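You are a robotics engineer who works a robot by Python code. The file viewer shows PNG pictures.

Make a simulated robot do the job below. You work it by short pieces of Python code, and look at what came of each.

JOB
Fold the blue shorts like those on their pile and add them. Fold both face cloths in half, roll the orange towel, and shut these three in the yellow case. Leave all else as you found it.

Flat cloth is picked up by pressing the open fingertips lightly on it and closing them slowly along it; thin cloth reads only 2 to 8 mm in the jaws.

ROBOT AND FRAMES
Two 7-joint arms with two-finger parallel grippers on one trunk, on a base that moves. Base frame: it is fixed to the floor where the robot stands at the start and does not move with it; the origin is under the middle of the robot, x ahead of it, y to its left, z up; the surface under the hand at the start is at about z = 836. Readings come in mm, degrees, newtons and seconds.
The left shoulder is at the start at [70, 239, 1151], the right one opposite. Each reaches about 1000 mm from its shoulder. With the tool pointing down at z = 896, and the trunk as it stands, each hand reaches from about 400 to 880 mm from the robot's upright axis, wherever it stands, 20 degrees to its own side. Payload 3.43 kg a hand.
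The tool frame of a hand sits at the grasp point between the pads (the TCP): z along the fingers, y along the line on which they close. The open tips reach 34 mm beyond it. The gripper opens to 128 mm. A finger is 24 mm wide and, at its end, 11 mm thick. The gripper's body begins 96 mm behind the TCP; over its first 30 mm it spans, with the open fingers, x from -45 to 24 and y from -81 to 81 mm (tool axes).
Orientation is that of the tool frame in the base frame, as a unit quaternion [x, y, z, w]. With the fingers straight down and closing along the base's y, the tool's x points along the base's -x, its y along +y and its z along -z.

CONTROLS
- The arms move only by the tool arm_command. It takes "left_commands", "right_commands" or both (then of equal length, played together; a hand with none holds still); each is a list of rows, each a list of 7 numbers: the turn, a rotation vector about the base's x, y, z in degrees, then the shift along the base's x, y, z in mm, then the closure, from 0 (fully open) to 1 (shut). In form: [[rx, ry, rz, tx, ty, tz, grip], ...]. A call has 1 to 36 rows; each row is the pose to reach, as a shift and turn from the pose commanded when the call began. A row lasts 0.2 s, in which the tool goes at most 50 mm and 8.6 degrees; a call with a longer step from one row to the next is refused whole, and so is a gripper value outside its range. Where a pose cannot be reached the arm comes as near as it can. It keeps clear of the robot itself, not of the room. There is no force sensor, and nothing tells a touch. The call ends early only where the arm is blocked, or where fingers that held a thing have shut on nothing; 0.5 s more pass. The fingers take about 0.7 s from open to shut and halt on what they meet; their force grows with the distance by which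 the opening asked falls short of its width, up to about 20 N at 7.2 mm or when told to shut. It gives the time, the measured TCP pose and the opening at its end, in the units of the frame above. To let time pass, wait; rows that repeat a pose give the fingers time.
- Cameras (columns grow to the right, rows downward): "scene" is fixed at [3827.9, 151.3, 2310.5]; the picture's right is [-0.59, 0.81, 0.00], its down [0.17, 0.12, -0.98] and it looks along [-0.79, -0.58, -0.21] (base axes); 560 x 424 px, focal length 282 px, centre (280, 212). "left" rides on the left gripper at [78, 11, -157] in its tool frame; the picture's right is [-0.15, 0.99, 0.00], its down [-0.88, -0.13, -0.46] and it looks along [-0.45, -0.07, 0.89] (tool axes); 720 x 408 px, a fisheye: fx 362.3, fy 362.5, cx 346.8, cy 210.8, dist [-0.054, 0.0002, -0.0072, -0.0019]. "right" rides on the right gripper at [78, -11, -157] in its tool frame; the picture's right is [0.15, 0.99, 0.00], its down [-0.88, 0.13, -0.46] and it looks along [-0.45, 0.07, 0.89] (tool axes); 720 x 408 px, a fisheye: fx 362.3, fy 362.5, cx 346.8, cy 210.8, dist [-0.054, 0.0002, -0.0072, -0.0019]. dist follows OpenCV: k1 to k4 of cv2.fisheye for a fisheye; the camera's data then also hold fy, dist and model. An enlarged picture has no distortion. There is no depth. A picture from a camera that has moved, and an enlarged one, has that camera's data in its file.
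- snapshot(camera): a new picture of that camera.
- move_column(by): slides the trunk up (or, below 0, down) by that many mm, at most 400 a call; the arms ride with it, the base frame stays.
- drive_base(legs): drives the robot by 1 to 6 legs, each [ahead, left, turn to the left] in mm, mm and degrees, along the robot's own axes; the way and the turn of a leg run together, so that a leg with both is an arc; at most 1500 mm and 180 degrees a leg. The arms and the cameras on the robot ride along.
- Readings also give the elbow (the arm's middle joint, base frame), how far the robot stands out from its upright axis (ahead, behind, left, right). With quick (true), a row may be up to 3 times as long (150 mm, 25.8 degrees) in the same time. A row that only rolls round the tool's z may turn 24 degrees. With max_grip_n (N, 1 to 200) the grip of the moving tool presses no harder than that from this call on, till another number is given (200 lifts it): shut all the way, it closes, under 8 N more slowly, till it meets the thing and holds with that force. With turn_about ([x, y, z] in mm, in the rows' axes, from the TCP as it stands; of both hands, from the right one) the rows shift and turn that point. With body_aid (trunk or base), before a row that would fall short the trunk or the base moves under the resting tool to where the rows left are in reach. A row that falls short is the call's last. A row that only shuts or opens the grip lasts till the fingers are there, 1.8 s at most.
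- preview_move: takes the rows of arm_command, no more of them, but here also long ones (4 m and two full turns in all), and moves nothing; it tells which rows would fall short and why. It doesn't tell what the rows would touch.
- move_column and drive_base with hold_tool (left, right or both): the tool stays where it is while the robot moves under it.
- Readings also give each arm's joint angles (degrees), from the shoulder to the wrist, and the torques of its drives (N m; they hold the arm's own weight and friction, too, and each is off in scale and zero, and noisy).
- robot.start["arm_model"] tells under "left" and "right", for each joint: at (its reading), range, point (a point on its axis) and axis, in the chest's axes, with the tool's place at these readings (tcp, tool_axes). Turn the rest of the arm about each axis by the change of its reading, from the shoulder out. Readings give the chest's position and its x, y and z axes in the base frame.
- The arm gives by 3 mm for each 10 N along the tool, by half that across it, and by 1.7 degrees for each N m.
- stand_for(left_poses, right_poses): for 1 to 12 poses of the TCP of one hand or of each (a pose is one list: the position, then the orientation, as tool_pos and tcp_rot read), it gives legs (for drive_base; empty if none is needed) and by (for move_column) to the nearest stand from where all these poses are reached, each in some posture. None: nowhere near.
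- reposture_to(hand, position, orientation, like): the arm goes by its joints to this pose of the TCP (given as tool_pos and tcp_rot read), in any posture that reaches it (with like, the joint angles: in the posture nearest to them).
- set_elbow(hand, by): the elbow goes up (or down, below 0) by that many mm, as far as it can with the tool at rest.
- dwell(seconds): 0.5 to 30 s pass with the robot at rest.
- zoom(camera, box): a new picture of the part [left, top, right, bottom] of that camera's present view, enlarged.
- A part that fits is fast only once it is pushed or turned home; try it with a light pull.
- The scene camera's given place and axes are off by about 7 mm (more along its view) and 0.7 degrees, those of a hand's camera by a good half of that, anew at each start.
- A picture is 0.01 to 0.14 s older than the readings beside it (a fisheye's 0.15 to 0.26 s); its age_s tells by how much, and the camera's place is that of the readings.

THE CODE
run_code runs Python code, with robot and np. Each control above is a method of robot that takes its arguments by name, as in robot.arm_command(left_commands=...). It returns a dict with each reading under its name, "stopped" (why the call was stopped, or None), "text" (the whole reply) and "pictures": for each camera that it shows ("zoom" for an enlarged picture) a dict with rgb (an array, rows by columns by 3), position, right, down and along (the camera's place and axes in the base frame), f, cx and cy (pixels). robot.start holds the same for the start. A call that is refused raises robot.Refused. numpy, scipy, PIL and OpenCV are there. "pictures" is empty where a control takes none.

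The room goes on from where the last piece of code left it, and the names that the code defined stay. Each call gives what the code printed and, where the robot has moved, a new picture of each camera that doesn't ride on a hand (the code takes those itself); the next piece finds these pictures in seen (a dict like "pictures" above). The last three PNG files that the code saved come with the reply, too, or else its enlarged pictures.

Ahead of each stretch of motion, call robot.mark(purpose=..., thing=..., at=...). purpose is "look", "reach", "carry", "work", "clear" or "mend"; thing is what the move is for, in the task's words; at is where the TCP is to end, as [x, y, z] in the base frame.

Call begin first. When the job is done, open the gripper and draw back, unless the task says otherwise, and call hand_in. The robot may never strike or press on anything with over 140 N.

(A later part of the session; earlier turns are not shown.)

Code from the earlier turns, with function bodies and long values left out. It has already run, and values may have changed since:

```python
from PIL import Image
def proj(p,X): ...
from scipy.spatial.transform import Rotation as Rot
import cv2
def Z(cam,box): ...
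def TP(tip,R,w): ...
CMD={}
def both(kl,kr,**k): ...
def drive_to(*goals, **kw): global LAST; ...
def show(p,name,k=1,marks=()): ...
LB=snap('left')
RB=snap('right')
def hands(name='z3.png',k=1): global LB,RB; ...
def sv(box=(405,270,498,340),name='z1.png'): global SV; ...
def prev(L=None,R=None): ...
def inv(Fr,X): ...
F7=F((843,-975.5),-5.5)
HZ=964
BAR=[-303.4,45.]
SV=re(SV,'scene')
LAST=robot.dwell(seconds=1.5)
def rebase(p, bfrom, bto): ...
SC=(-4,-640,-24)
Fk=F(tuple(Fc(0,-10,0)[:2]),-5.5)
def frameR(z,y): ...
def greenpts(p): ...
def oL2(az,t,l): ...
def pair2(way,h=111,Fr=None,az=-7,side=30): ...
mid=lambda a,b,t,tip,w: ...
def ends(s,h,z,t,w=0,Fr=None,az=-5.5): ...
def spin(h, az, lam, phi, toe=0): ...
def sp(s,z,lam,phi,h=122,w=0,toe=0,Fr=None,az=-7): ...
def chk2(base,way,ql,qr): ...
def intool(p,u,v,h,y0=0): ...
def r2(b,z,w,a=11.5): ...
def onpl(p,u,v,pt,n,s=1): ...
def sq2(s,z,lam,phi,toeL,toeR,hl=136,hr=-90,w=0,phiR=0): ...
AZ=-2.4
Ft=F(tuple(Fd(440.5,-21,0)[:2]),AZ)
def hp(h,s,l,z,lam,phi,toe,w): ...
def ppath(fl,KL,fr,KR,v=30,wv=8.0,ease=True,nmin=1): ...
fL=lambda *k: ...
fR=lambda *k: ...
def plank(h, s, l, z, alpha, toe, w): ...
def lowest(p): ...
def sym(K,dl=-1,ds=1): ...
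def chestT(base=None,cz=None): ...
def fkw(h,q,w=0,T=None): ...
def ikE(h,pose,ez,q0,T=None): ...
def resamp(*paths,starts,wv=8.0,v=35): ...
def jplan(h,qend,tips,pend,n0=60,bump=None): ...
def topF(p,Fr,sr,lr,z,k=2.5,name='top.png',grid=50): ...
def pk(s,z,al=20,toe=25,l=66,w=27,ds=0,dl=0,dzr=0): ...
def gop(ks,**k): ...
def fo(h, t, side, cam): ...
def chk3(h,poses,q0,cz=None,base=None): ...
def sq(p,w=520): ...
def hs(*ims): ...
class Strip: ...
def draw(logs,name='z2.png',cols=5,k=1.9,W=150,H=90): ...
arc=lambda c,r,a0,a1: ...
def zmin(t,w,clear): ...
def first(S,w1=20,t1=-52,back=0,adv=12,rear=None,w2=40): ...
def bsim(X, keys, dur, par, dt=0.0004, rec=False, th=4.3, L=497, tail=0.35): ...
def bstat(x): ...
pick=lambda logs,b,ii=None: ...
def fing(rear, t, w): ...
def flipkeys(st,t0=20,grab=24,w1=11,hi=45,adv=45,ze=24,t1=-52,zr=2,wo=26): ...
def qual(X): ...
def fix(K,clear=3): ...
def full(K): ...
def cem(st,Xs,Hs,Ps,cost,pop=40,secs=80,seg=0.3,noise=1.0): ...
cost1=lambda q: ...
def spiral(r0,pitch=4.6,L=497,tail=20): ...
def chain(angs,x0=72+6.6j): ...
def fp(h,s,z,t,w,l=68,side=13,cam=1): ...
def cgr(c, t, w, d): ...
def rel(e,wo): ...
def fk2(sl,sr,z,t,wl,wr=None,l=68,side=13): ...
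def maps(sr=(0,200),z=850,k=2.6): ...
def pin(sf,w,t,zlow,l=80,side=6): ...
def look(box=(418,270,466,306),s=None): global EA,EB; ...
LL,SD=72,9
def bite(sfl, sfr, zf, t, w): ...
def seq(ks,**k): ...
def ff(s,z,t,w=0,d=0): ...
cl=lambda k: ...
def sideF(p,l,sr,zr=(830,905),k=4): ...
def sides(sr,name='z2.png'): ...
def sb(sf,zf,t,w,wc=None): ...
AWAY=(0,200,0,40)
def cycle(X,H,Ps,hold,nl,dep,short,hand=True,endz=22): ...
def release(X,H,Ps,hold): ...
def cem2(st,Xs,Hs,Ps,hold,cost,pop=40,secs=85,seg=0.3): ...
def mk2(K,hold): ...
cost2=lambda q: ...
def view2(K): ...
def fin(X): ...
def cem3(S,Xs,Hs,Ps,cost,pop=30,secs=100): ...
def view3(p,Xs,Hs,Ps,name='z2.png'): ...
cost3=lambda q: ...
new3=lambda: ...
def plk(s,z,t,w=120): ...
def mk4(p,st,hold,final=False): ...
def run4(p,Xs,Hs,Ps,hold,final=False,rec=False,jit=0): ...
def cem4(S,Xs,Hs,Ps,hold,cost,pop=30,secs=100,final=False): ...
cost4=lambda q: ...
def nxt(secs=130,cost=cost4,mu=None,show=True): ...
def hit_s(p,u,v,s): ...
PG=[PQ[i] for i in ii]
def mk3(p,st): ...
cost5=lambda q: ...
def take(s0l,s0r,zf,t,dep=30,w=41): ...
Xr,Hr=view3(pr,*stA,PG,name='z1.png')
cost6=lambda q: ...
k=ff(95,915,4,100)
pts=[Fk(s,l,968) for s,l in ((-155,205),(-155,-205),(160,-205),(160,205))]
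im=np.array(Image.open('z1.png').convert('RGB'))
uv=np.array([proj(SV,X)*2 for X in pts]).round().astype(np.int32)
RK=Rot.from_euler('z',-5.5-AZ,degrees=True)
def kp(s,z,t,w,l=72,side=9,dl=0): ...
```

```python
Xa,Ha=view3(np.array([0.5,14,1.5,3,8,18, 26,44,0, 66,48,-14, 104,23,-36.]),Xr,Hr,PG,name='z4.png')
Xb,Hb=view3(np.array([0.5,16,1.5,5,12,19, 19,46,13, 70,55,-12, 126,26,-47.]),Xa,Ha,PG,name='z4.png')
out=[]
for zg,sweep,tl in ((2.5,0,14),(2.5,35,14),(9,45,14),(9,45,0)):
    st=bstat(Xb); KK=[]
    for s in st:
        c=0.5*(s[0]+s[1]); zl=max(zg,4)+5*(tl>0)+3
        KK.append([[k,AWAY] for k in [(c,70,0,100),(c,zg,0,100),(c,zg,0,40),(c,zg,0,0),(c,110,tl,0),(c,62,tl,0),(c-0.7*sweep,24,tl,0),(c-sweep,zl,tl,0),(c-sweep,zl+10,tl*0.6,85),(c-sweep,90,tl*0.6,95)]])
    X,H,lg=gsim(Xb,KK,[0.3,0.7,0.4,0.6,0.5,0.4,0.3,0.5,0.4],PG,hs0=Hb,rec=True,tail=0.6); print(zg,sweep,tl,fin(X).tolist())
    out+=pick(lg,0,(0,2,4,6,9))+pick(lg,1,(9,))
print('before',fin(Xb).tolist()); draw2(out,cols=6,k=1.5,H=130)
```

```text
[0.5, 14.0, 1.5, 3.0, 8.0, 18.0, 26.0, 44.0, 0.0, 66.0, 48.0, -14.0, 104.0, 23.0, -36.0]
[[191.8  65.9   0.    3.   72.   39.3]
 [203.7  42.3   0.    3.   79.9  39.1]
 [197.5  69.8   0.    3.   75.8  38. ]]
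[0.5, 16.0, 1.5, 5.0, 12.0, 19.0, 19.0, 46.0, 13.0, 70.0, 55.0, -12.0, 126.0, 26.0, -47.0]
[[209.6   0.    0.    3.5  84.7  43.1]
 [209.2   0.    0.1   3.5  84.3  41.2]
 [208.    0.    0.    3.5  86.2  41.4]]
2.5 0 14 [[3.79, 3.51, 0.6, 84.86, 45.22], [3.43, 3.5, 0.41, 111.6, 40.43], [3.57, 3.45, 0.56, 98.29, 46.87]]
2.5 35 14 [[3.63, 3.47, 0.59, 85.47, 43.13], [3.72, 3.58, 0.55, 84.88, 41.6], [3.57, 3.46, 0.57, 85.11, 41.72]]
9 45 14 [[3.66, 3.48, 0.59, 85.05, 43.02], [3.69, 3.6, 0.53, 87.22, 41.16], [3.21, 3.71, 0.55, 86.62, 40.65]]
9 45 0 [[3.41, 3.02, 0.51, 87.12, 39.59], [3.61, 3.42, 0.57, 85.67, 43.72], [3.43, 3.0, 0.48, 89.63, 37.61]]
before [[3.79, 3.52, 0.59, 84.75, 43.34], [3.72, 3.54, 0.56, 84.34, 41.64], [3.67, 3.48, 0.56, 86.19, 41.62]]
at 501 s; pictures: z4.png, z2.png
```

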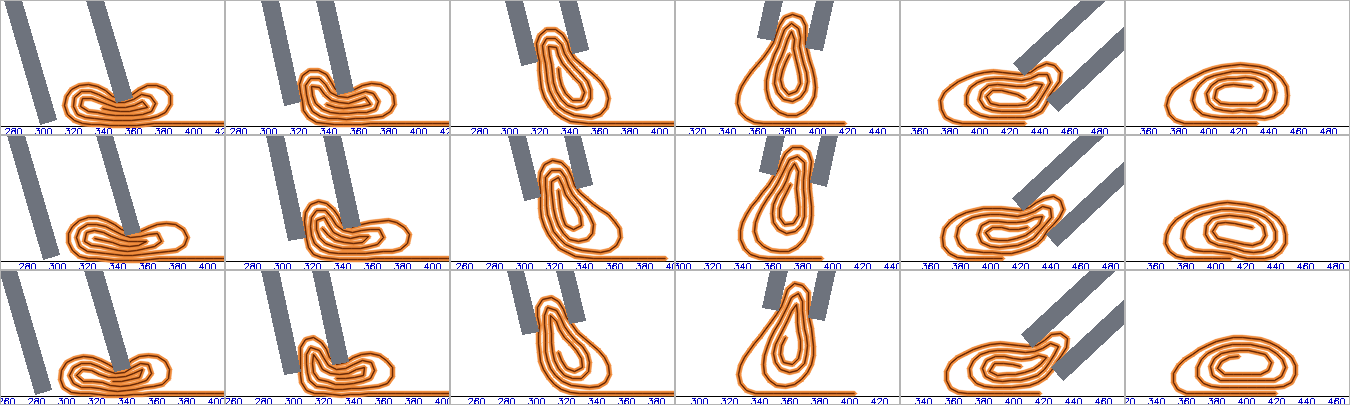

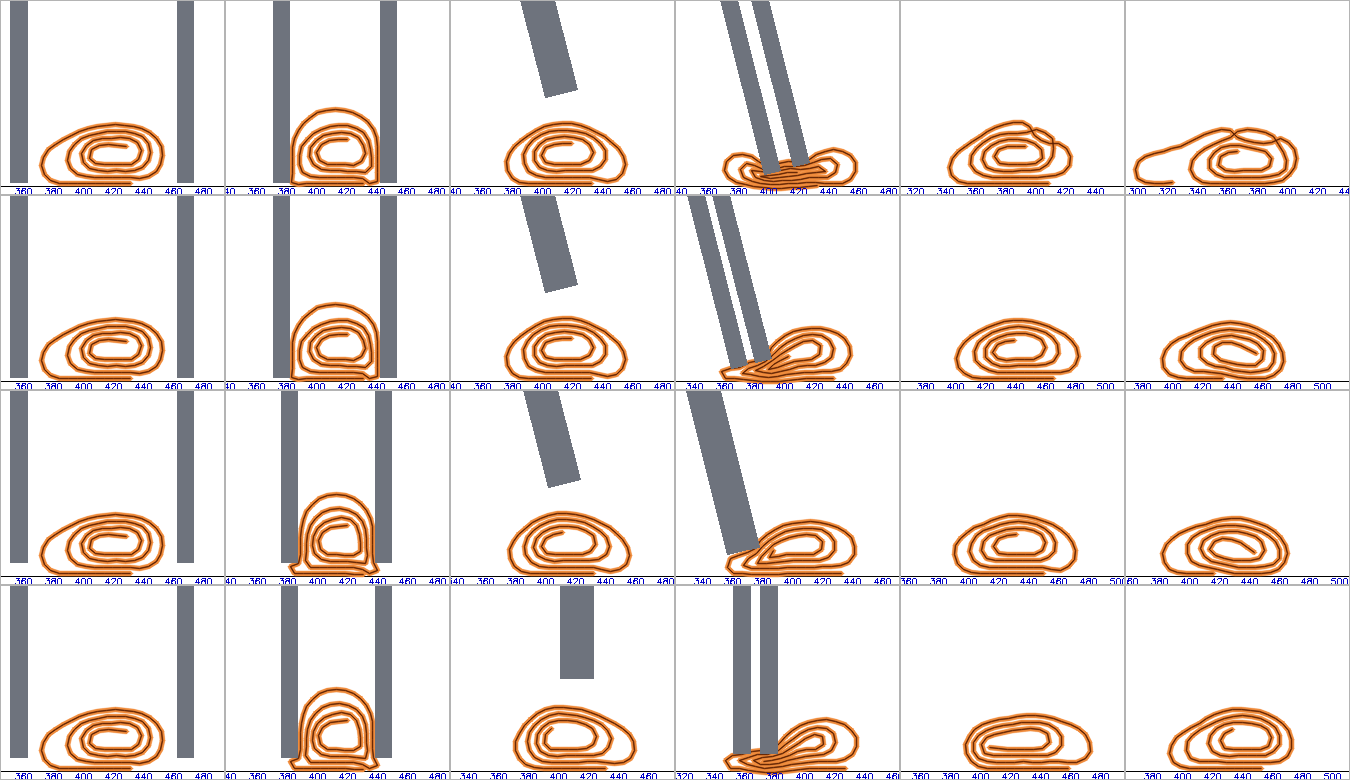

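```python
def gp(z,t,w,ds=0): return fk2(92+ds,96.5+ds,z,t,w,l=LL,side=SD)
k2=gp(840.5,0,98)
robot.mark(purpose='reach',thing='orange towel',at=k2[0].p.round().tolist())
gop([gp(880,1,100),k2],v=22)
seq([gp(840.5,0,w) for w in (88,78,68,58,49,41,34)]+[gp(841.5,0,0)],max_grip_n=6)
look(s=95)
```

```text
t 502.3 stopped None base [73.4, -10.2, -6.9]
  left tip [602.  -20.1 840.5] err [-0.7 -0.6  0. ] 0.4 w 97.0 q [98, 23, -124, 111, 85, -50, 2] elb [588.0, 310.0, 1288.0]
  right tip [ 600.9 -163.5  840.2] err [-0.4  0.  -0.3] 0.2 w 97.3 q [91, 30, -115, 109, 86, -58, -16] elb [474.0, -490.0, 1246.0]
t 510.2 stopped None base [73.4, -10.2, -6.9]
  left tip [602.3 -19.7 842. ] err [-0.3 -0.1  0.5] 0.6 w 34.9 q [98, 23, -124, 111, 86, -50, 1] elb [587.0, 312.0, 1287.0]
  right tip [ 601.4 -163.1  841.5] err [0.1 0.4 0. ] 0.3 w 34.9 q [91, 30, -114, 108, 86, -58, -16] elb [474.0, -491.0, 1245.0]
at 510 s; pictures: scene, z3.png, z1.png, z2.png
```

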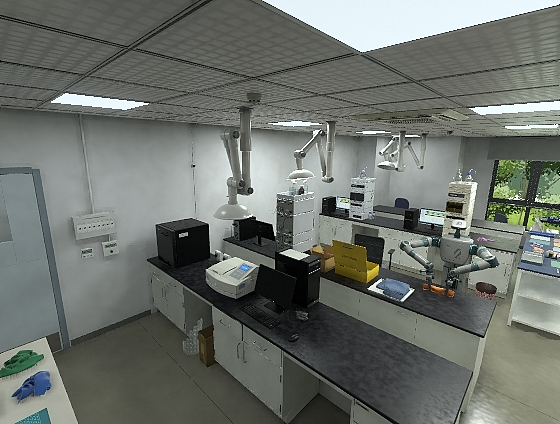

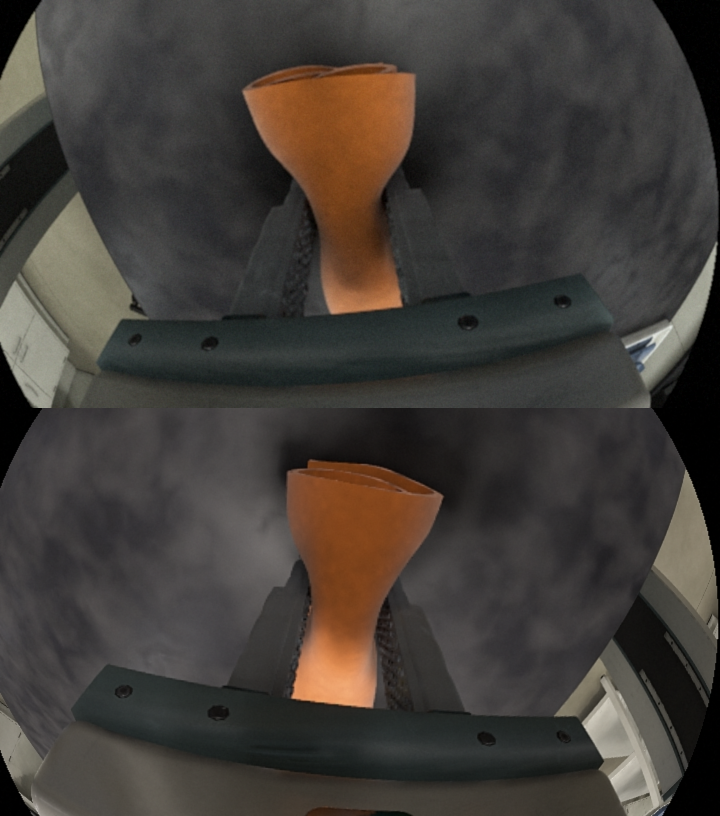

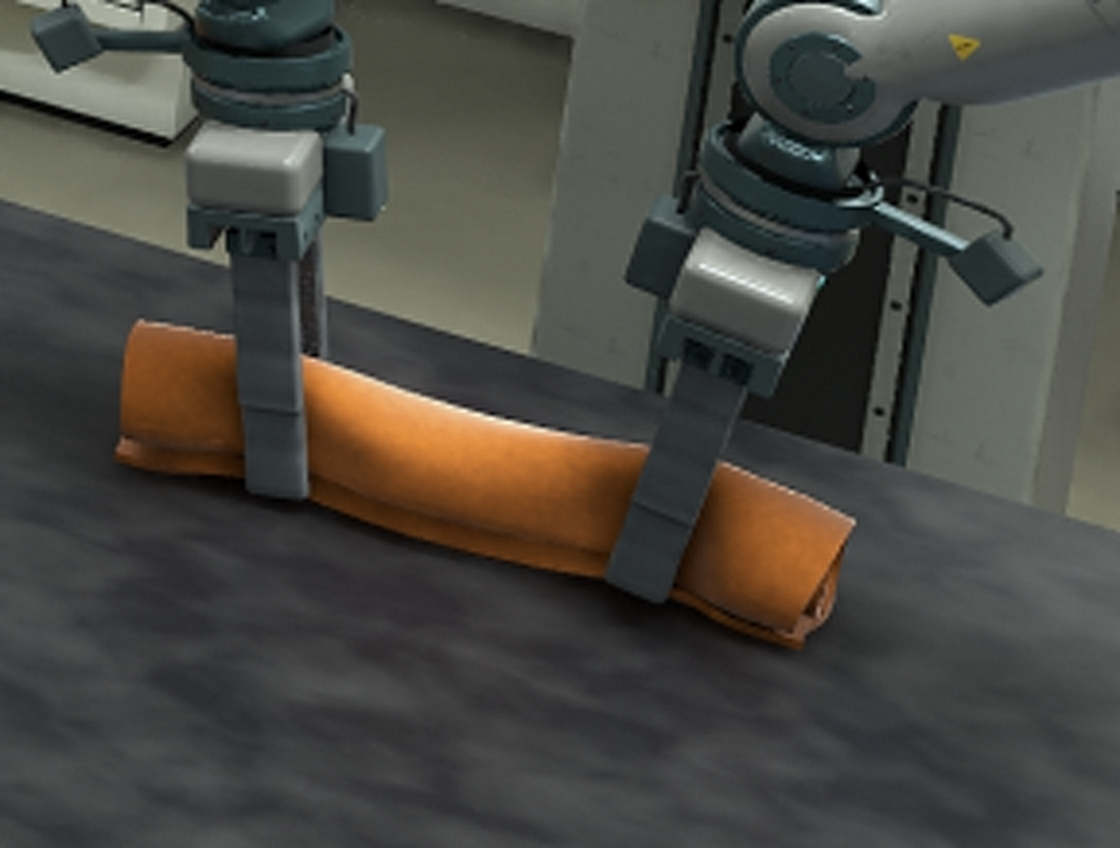

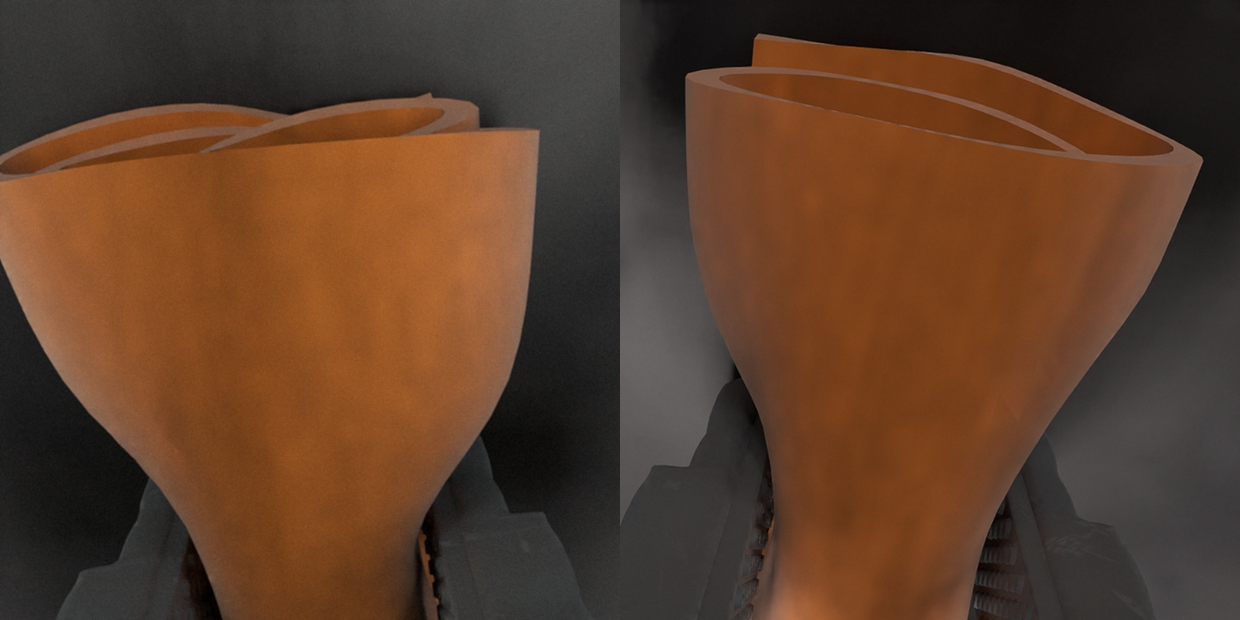

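```python
S2=(0,-640,-20); B0=tuple(LAST['robot x, y, heading'])
pre=tuple(rebase(p,S2,B0) for p in kp(10,1055,12,0,dl=15)); print([p.tip().round() for p in pre])
robot.mark(purpose='carry',thing='orange towel',at=kp(70,852,14,0,dl=15)[1].p.round().tolist())
a,b=gp(885,2,0)
m=tuple(mid(x,y,0.55,0.5*(x.tip()+y.tip())+[0,0,20],0) for x,y in zip((a,b),pre))
gop([(a,b),m,pre],v=32)
hands(); sv((405,255,465,300))
```

```text
[array([ 804.,  -84., 1055.]), array([ 823., -226., 1055.])]
t 513.7 stopped None base [73.4, -10.2, -6.9]
  left tip [ 804.1  -84.2 1054.4] err [-0.2 -0.5 -0.5] 0.3 w 32.0 q [110, 14, -114, 80, 104, -65, -14] elb [577.0, 242.0, 1386.0]
  right tip [ 823.6 -226.7 1054.3] err [ 0.  -0.2 -0.7] 0.2 w 32.6 q [102, 25, -101, 72, 104, -72, -60] elb [484.0, -460.0, 1327.0]
at 514 s; pictures: scene, z3.png, z1.png
```

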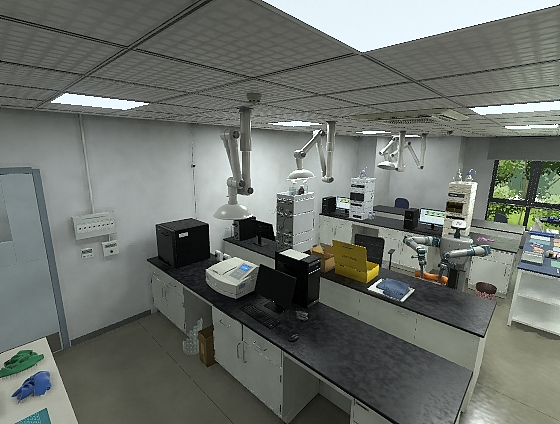

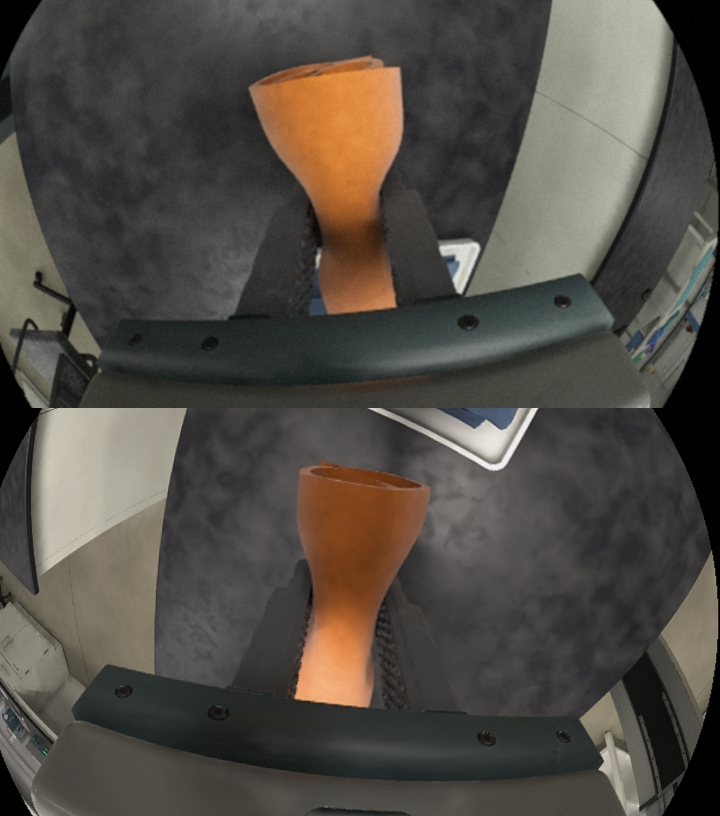

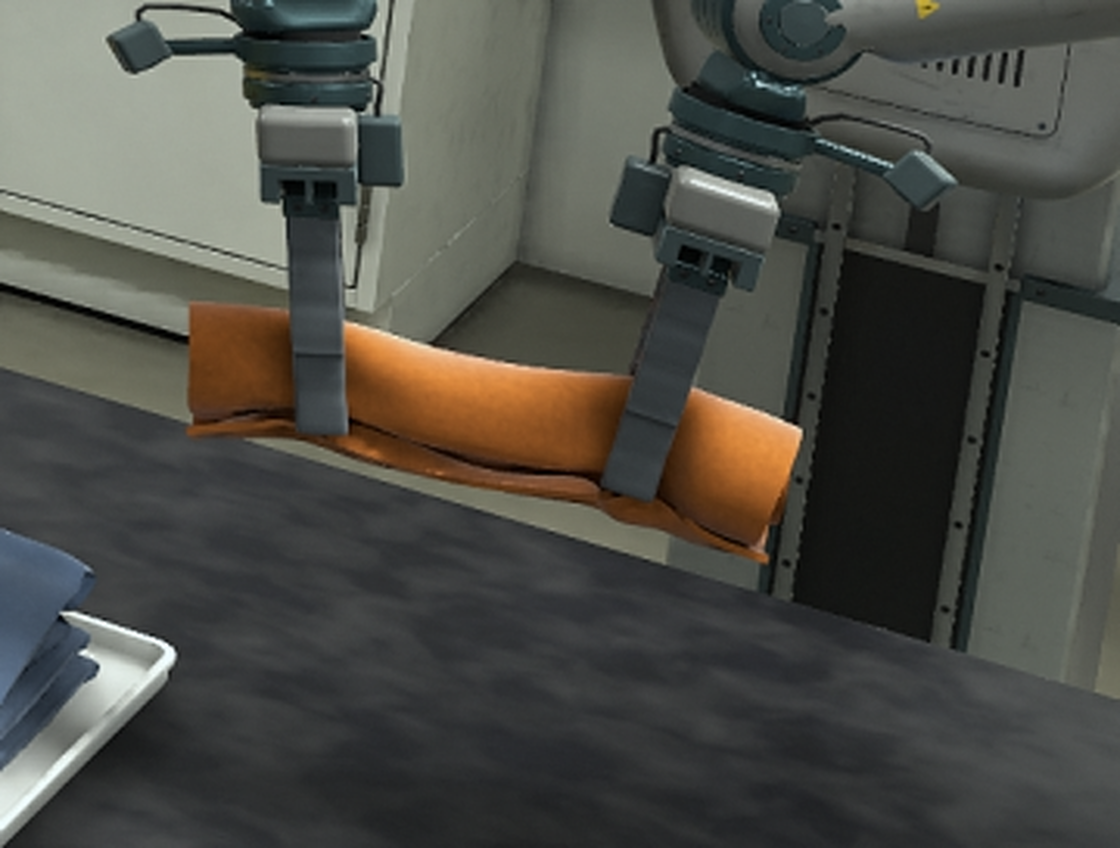

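```python
def bodypts(p):
    pts=[[x,y,z] for x in (-45,24) for y in (-81,81) for z in (-96,-130)]+[[100,y,z] for y in (-30,30) for z in (-135,-180)]+[[0,y,34] for y in (-45,45)]+[[x,y,-250] for x in (-55,55) for y in (-55,55)]
    return p.p+p.R.apply(pts)
def lidgap(X):
    Q=np.array([inv(Fk,x) for x in X]); sl_=166+(Q[:,2]-968)*np.tan(np.radians(9)); ds=np.maximum(sl_-Q[:,0],0); dl=np.maximum(np.abs(Q[:,1])-215,0); dz=np.maximum(Q[:,2]-1300,0)
    return np.sqrt(ds**2+dl**2+dz**2).min()
B0=np.array(LAST['robot x, y, heading']); W1=np.array((12,-330,-17.)); W2=np.array(S2,float); g=[]
for A_,B_ in ((B0,W1),(W1,W2)):
    for u in np.linspace(0,1,8):
        b=tuple(A_+(B_-A_)*u); ps=[rebase(CMD[h],tuple(B0),b) for h in ('left','right')]
        X=np.vstack([bodypts(p) for p in ps]+[ps[1].tip()+(ps[1].tip()-ps[0].tip())*0.6+[45,0,0]]); g.append(round(lidgap(X)))
print(g)
if min(g)>45:
    drive_to(tuple(W1),S2); hands(); sv((335,205,445,288))
```

```text
[417, 359, 303, 253, 207, 157, 124, 123, 123, 123, 123, 123, 124, 124, 125, 125]
legs [[6.2, -326.0, -10.1], [87.0, -297.8, -3.0]]
t 518.0 stopped None base [-4.7, -640.4, -20.1]
  left tip [ 693.4 -879.  1054.2] err [0. 0. 0.] 0.0 w 31.7 q [110, 14, -114, 80, 104, -64, -14] elb [546.0, -508.0, 1385.0]
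  right tip [  679.4 -1022.5  1053.6] err [0. 0. 0.] 0.0 w 32.3 q [102, 26, -101, 72, 104, -72, -60] elb [296.0, -1171.0, 1327.0]
at 518 s; pictures: scene, z3.png, z1.png
```

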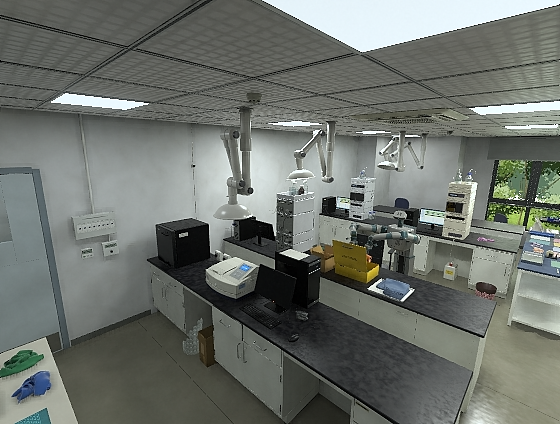

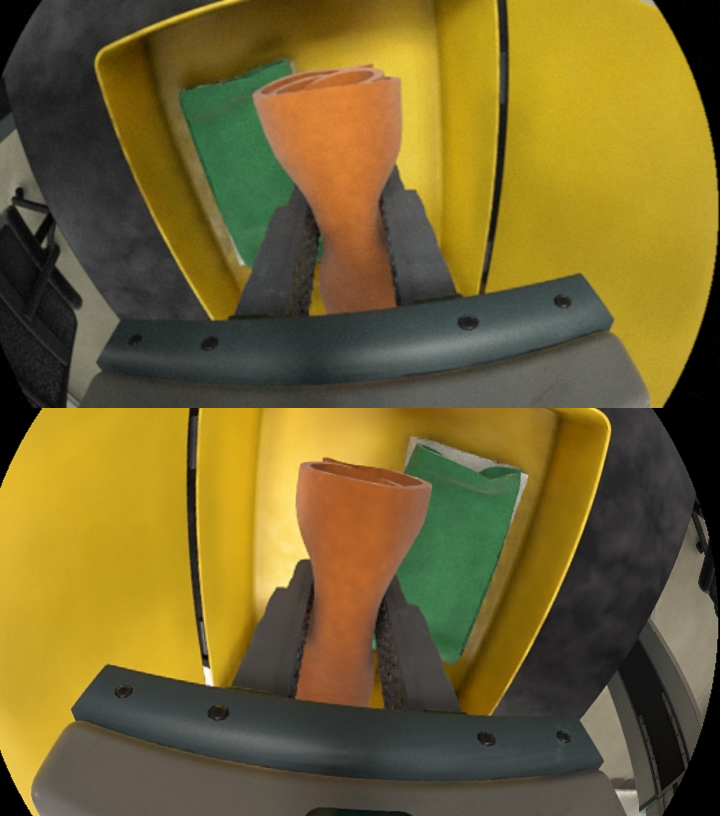

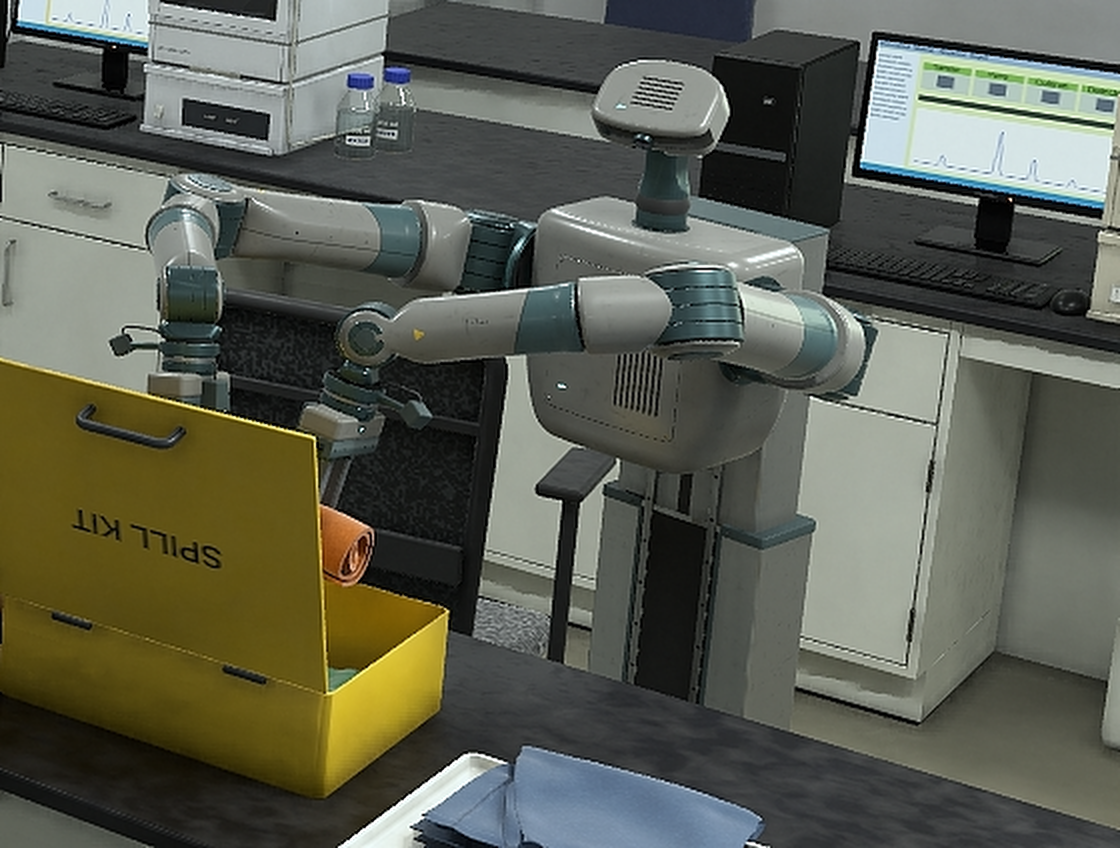

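```python
Image.fromarray(np.vstack([np.hstack([topF(p,Fk,(-190,200),(-240,240),z,k=1.4) for p in (LB,RB)]) for z in (968,848)])).save('top.png')
print([inv(Fk,CMD[h].tip()) for h in ('left','right')])
a=Z('right',[390,20,540,110]); b=Z('left',[170,45,320,135]); Image.fromarray(hs(sq(b,600),sq(a,600))).save('z2.png')
```

```text
[array([   8.3,   85.1, 1054.2]), array([   8. ,  -59. , 1053.6])]
at 518 s; pictures: top.png, z2.png
```

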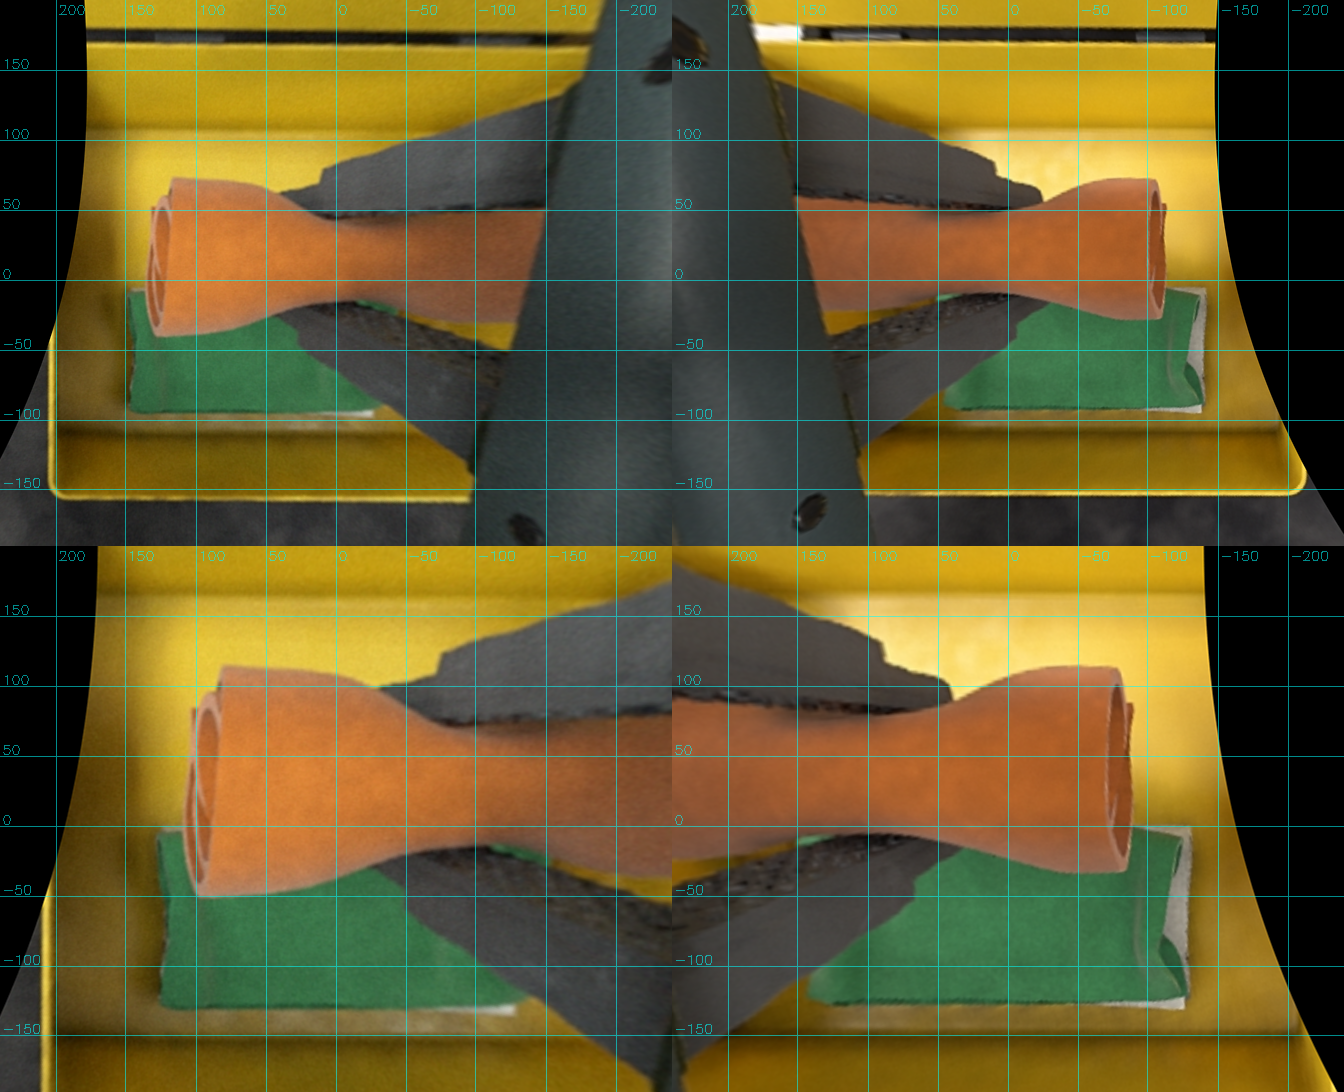

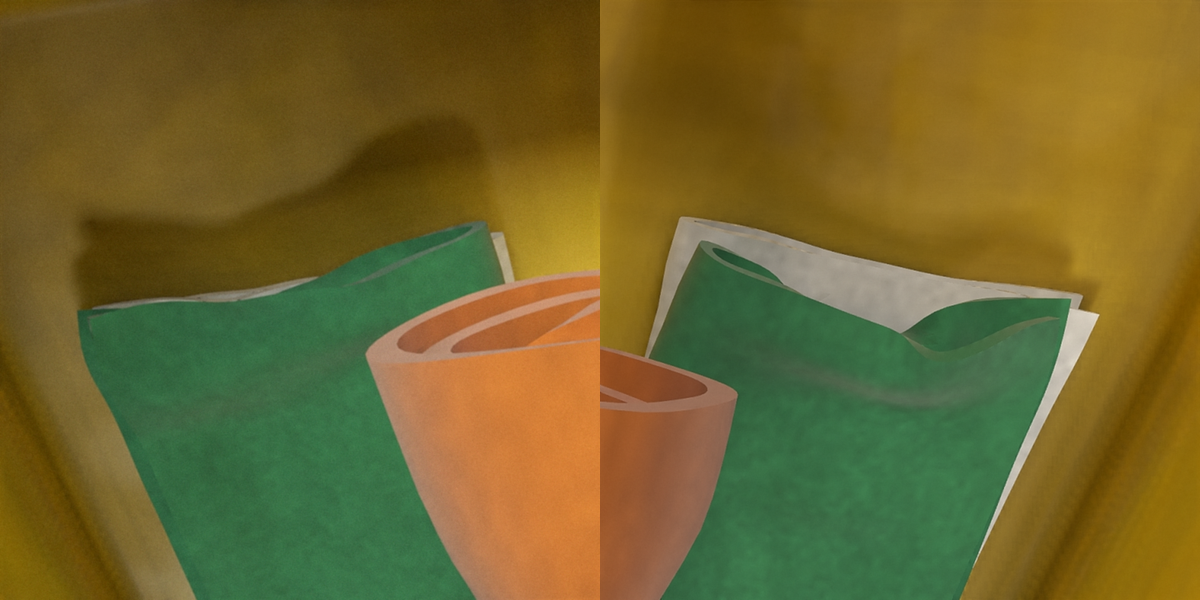

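```python
for t in (8,4,0):
    ks=[kp(45,985,10,0,dl=20),kp(66,900,t+2,0,dl=24),kp(66,851,t,0,dl=24)]
    Lp,Rp=both([CMD['left']]+[a for a,b in ks],[CMD['right']]+[b for a,b in ks],v=28); print(t,prev(Lp,Rp),round(lidgap(np.vstack([bodypts(p) for p in Lp+Rp]))))
    a,b=ks[-1]; print('  ',ikE('left',a,1300,np.array(LAST['left_joint angles']))[0].round(),ikE('right',b,1250,np.array(LAST['right_joint angles']))[:2])
```

```text
8 True 38
   [ 100.    0. -146.   58.  136.  -41.  -40.] (array([  93.07,    2.25, -146.  ,   37.82,  150.87,  -54.11,  -89.95]), np.float64(0.013547504902405087))
4 True 30
   [  98.   -1. -146.   51.  143.  -47.  -46.] (array([  88.25,   -1.49, -146.  ,   23.44,  153.06,  -65.46,  -93.43]), np.float64(0.4703241179722464))
PREVIEW right hand would fall short: row 7, 8 (row 7: the arm is stretched; short by 22.0 mm and 1.0 degrees; no clear posture reaches the last pose from here; it does with the base 100.0 mm ahead and 0.0 to the left; it does with the tool turned by [-3.0, -30.0, -5.0] degrees about the base axes; with body_aid the robot looks for a place from which the rows are in reach)
0 False 20
   [  95.   -2. -146.   44.  148.  -54.  -52.] (array([  82.94,   -3.77, -130.08,   10.83,  137.17,  -75.27,  -94.34]), np.float64(9.458141428050416))
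at 518 s; pictures: scene
```

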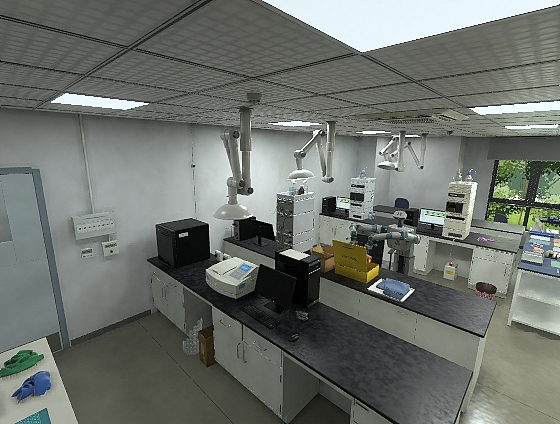

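```python
ks=[kp(44,985,10,0,dl=19),kp(64,900,8,0,dl=22),kp(64,853,7,0,dl=22)]
robot.mark(purpose='carry',thing='orange towel',at=ks[-1][1].p.round().tolist())
gop(ks,v=26); hands()
```

```text
t 520.6 stopped None base [-4.7, -640.3, -20.1]
  left tip [ 750.  -873.6  853.6] err [0.2 2.  0.6] 0.3 w 31.0 q [90, 9, -116, 58, 103, -57, -29] elb [560.0, -549.0, 1239.0]
  right tip [  736.6 -1016.9   853.2] err [0.5 2.1 0.2] 0.4 w 32.3 q [84, 10, -103, 39, 104, -67, -78] elb [364.0, -1074.0, 1197.0]
at 521 s; pictures: scene, z3.png
```

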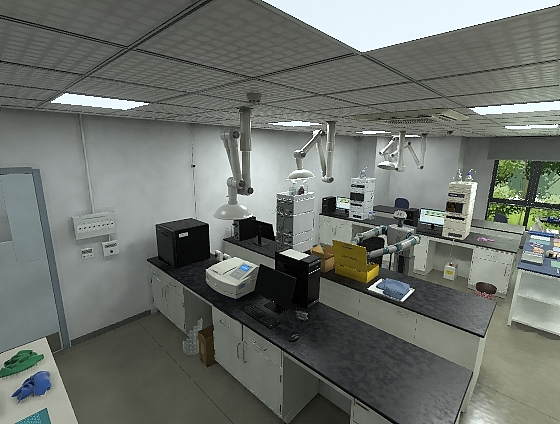

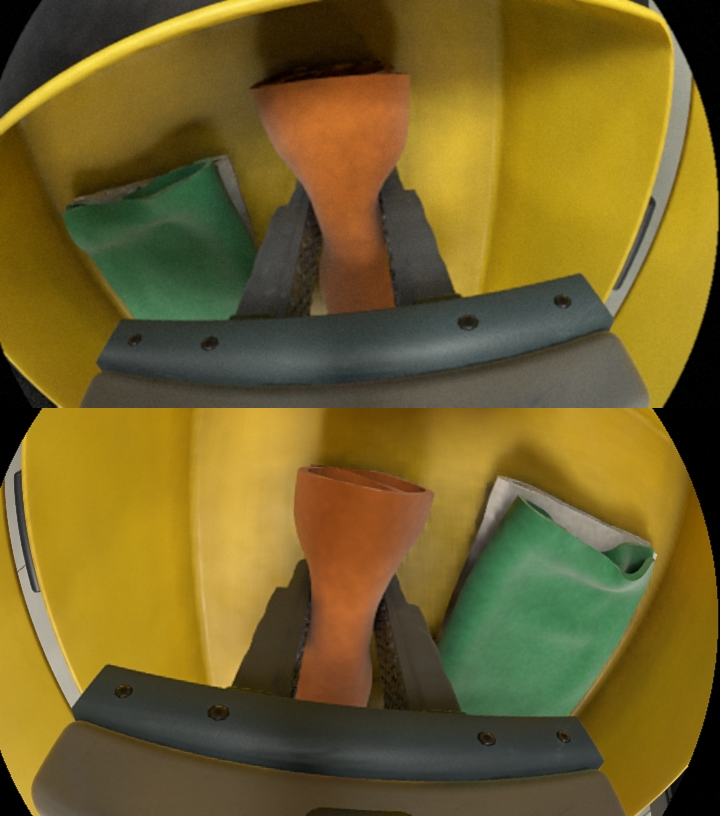

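```python
k=kp(45,1010,12,92,dl=20)
robot.mark(purpose='clear',thing='orange towel',at=k[1].p.round().tolist())
seq([kp(64+u*5,852+u*3,7+u,w,dl=22) for u,w in ((0.15,42),(0.35,54),(0.6,68),(0.8,82),(1,94))],max_grip_n=200)
gop([kp(64,900,9,96,dl=22),k],v=30); hands()
Image.fromarray(np.hstack([topF(p,Fk,(-190,200),(-220,220),862,k=1.5) for p in (LB,RB)])).save('top.png')
```

```text
t 522.9 stopped None base [-4.7, -640.4, -20.1]
  left tip [ 754.8 -874.3  855.5] err [0.  1.6 0.5] 0.2 w 94.4 q [91, 9, -116, 58, 102, -56, -29] elb [559.0, -551.0, 1240.0]
  right tip [  741.2 -1018.    855.4] err [0.3 1.4 0.4] 0.2 w 93.4 q [84, 10, -102, 39, 104, -67, -79] elb [365.0, -1073.0, 1197.0]
t 525.6 stopped None base [-4.7, -640.4, -20.1]
  left tip [ 730.1 -874.3 1010.6] err [-0.5  1.4  0.6] 0.2 w 91.2 q [106, 13, -114, 74, 102, -62, -19] elb [555.0, -515.0, 1350.0]
  right tip [  716.4 -1018.1  1010.9] err [-0.3  1.   1. ] 0.2 w 93.4 q [98, 20, -102, 62, 104, -71, -65] elb [326.0, -1140.0, 1298.0]
at 526 s; pictures: scene, z3.png, top.png
```

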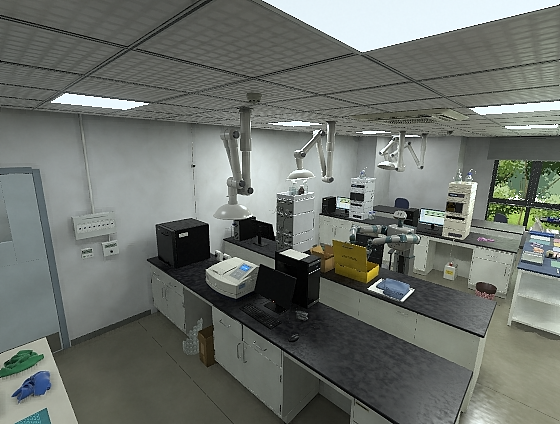

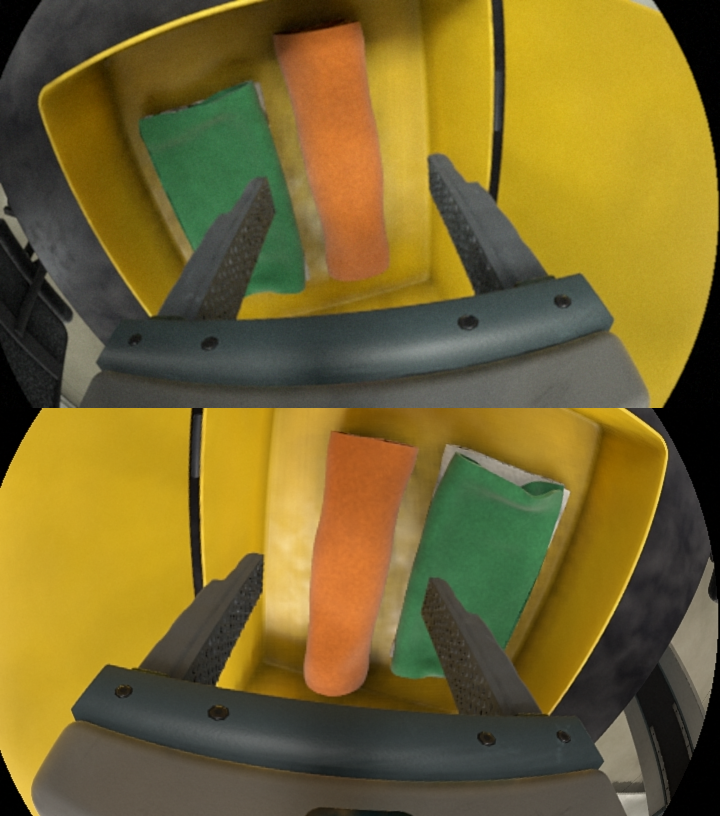

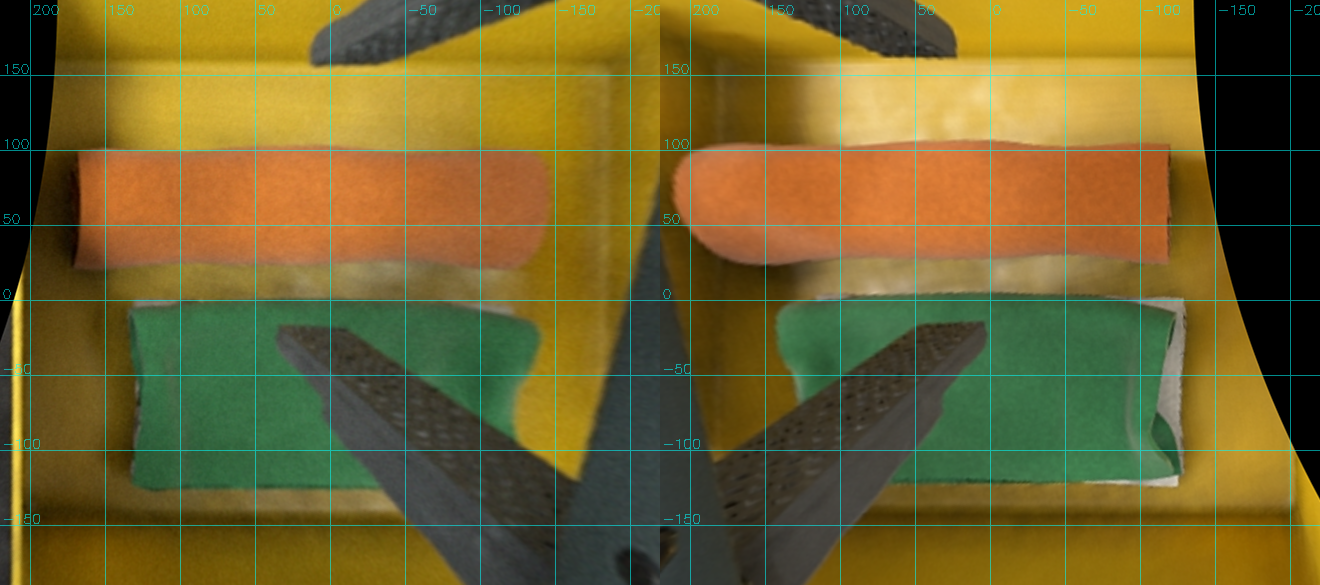

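```python
a=Z('right',[440,20,580,125]); b=Z('left',[130,65,280,175]); c=Z('left',[235,235,325,305]); d=Z('right',[380,215,480,290])
Image.fromarray(np.vstack([hs(sq(b,620),sq(a,620))[100:560],hs(sq(c,620),sq(d,620))[120:560]])).save('z2.png')
print(inv(Fk,LB['position']),inv(Fk,RB['position']))
```

```text
[  18.3  203.7 1186.3] [  20.7 -156.  1185.8]
at 526 s; pictures: z2.png
```

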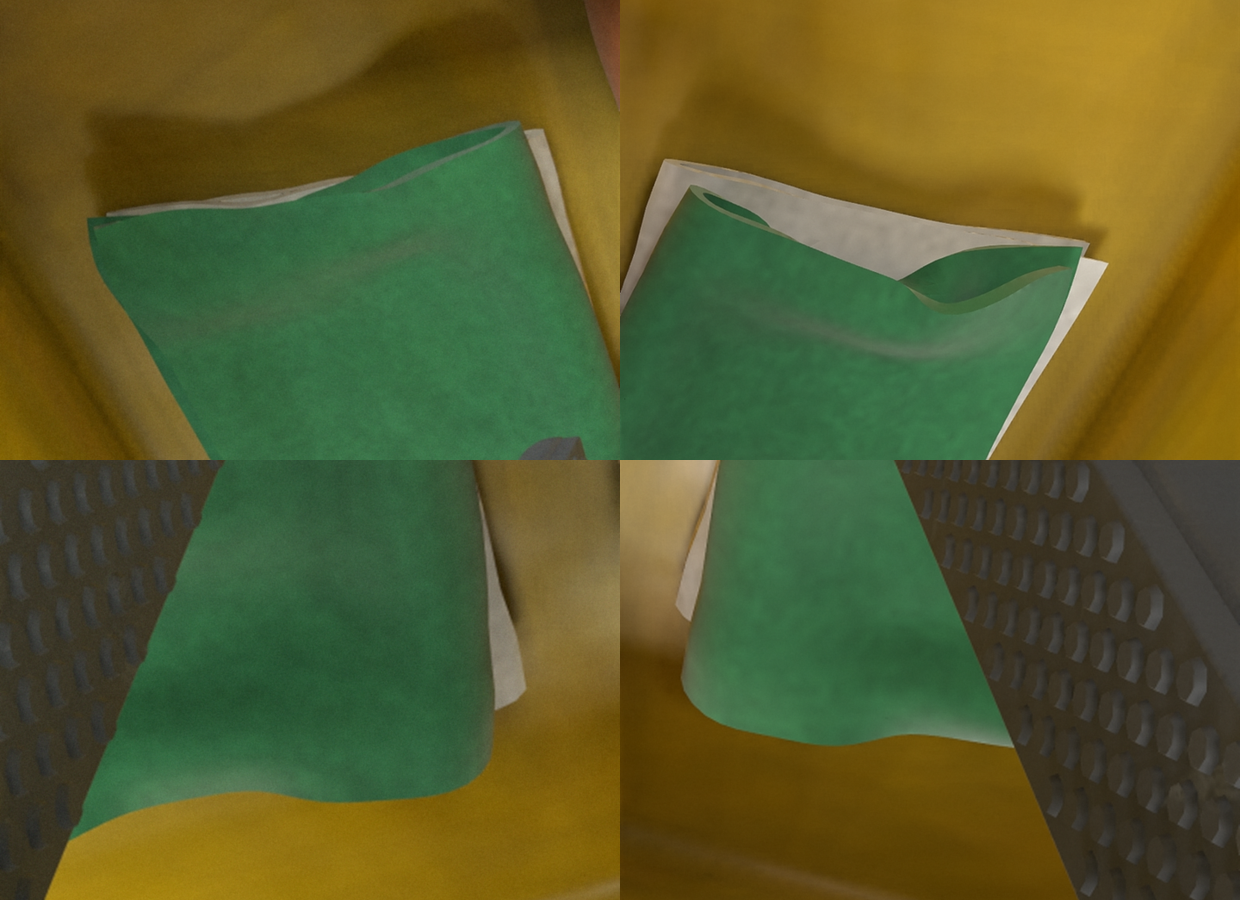

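```python
HV=Z('scene',[333,240,358,259]); show(HV,'z1.png',2)
def barF(th): 
    a=np.radians(th); return BAR[0]*np.cos(a)+BAR[1]*np.sin(a),HZ-BAR[0]*np.sin(a)+BAR[1]*np.cos(a)
for th in (0,98,99,100):
    s,z=barF(th); print(th,F7(s,0,z).round(1),inv(Fk,F7(s,0,z)),[(proj(HV,F7(s,l,z))*2).round().tolist() for l in (-50,0,50)])
def lp(h,th,t,side,w,l=0,dep=20,ds=0,dz=0):
    s,z=barF(th); R=RK*fo(h,t,side,1); return TP(F7(s+ds,l,z+dz)+R.apply([0,0,dep]),R,w)
for hd in (-20,-35,-50):
  for cz in (1246,1380):
    for t,side,l in ((6,25,15),(8,38,20)):
        T=chestT((-4.7,-640,hd),cz); q=np.array([95,15,-90,60,90,-70,-20.]); out=[]
        for th,tt,sd in ((99,t,side),(50,t,side*0.7),(0,0,12)):
            p=lp('left',th,tt,sd,12,l=l); q,e,pts=ikE('left',p,cz+(60 if th else 0),q,T); out.append((round(e),q.round().astype(int).tolist()))
        print(hd,cz,t,side,out)
```

```text
0 [ 541.  -946.4 1009. ] [-137.     3.4 1009. ] [[994.0, 633.0], [1113.0, 666.0], [1235.0, 700.0]]
98 [ 929.4 -983.8 1258.2] [ 253.2    3.4 1258.2] [[544.0, 269.0], [671.0, 302.0], [801.0, 336.0]]
99 [ 934.5 -984.3 1256.6] [ 258.3    3.4 1256.6] [[536.0, 277.0], [664.0, 310.0], [794.0, 344.0]]
100 [ 939.6 -984.8 1255. ] [ 263.4    3.4 1255. ] [[529.0, 284.0], [656.0, 318.0], [787.0, 352.0]]
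-20 1246 6 25 [(102, [103, -4, -79, 10, 99, -70, -60]), (0, [95, 3, -59, 56, 78, -101, -24]), (0, [90, 11, -89, 89, 89, -79, 3])]
-20 1246 8 38 [(82, [101, -2, -66, 10, 98, -67, -65]), (0, [96, 11, -66, 67, 88, -87, -21]), (0, [90, 11, -89, 90, 89, -79, 3])]
-20 1380 6 25 [(86, [94, -5, -75, 10, 94, -65, -63]), (0, [98, 10, -91, 66, 97, -75, -20]), (0, [91, 7, -113, 86, 93, -56, 3])]
-20 1380 8 38 [(68, [92, -2, -64, 10, 95, -62, -70]), (0, [98, 16, -94, 75, 99, -63, -19]), (0, [91, 8, -113, 87, 92, -56, 3])]
-35 1246 6 25 [(60, [104, 11, -67, 10, 85, -80, -61]), (0, [96, 27, -66, 76, 87, -99, -12]), (0, [89, 31, -89, 104, 88, -80, 12])]
-35 1246 8 38 [(40, [102, 15, -60, 10, 90, -77, -66]), (0, [97, 34, -70, 84, 91, -87, -11]), (0, [89, 32, -89, 104, 88, -80, 12])]
-35 1380 6 25 [(41, [96, 12, -82, 10, 101, -74, -64]), (0, [99, 33, -93, 84, 94, -75, -9]), (0, [91, 27, -113, 100, 84, -57, 14])]
-35 1380 8 38 [(24, [93, 15, -68, 10, 100, -71, -71]), (0, [100, 38, -96, 91, 94, -63, -9]), (0, [91, 28, -113, 101, 84, -57, 14])]
-50 1246 6 25 [(23, [106, 28, -57, 10, 72, -90, -63]), (127, [110, 13, -146, 3, 154, -114, -56]), (0, [89, 52, -88, 116, 87, -80, 19])]
-50 1246 8 38 [(4, [101, 29, -7, 12, 36, -92, -70]), (147, [111, 16, -146, 3, 160, -113, -60]), (0, [89, 53, -88, 117, 87, -80, 19])]
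-50 1380 6 25 [(3, [96, 29, -71, 10, 90, -83, -66]), (0, [103, 55, -97, 98, 93, -75, -3]), (0, [92, 48, -114, 113, 77, -57, 22])]
-50 1380 8 38 [(0, [102, 44, -110, 35, 134, -65, -65]), (0, [106, 61, -102, 104, 92, -63, -3]), (0, [92, 49, -114, 114, 77, -58, 22])]
at 526 s; pictures: z1.png
```

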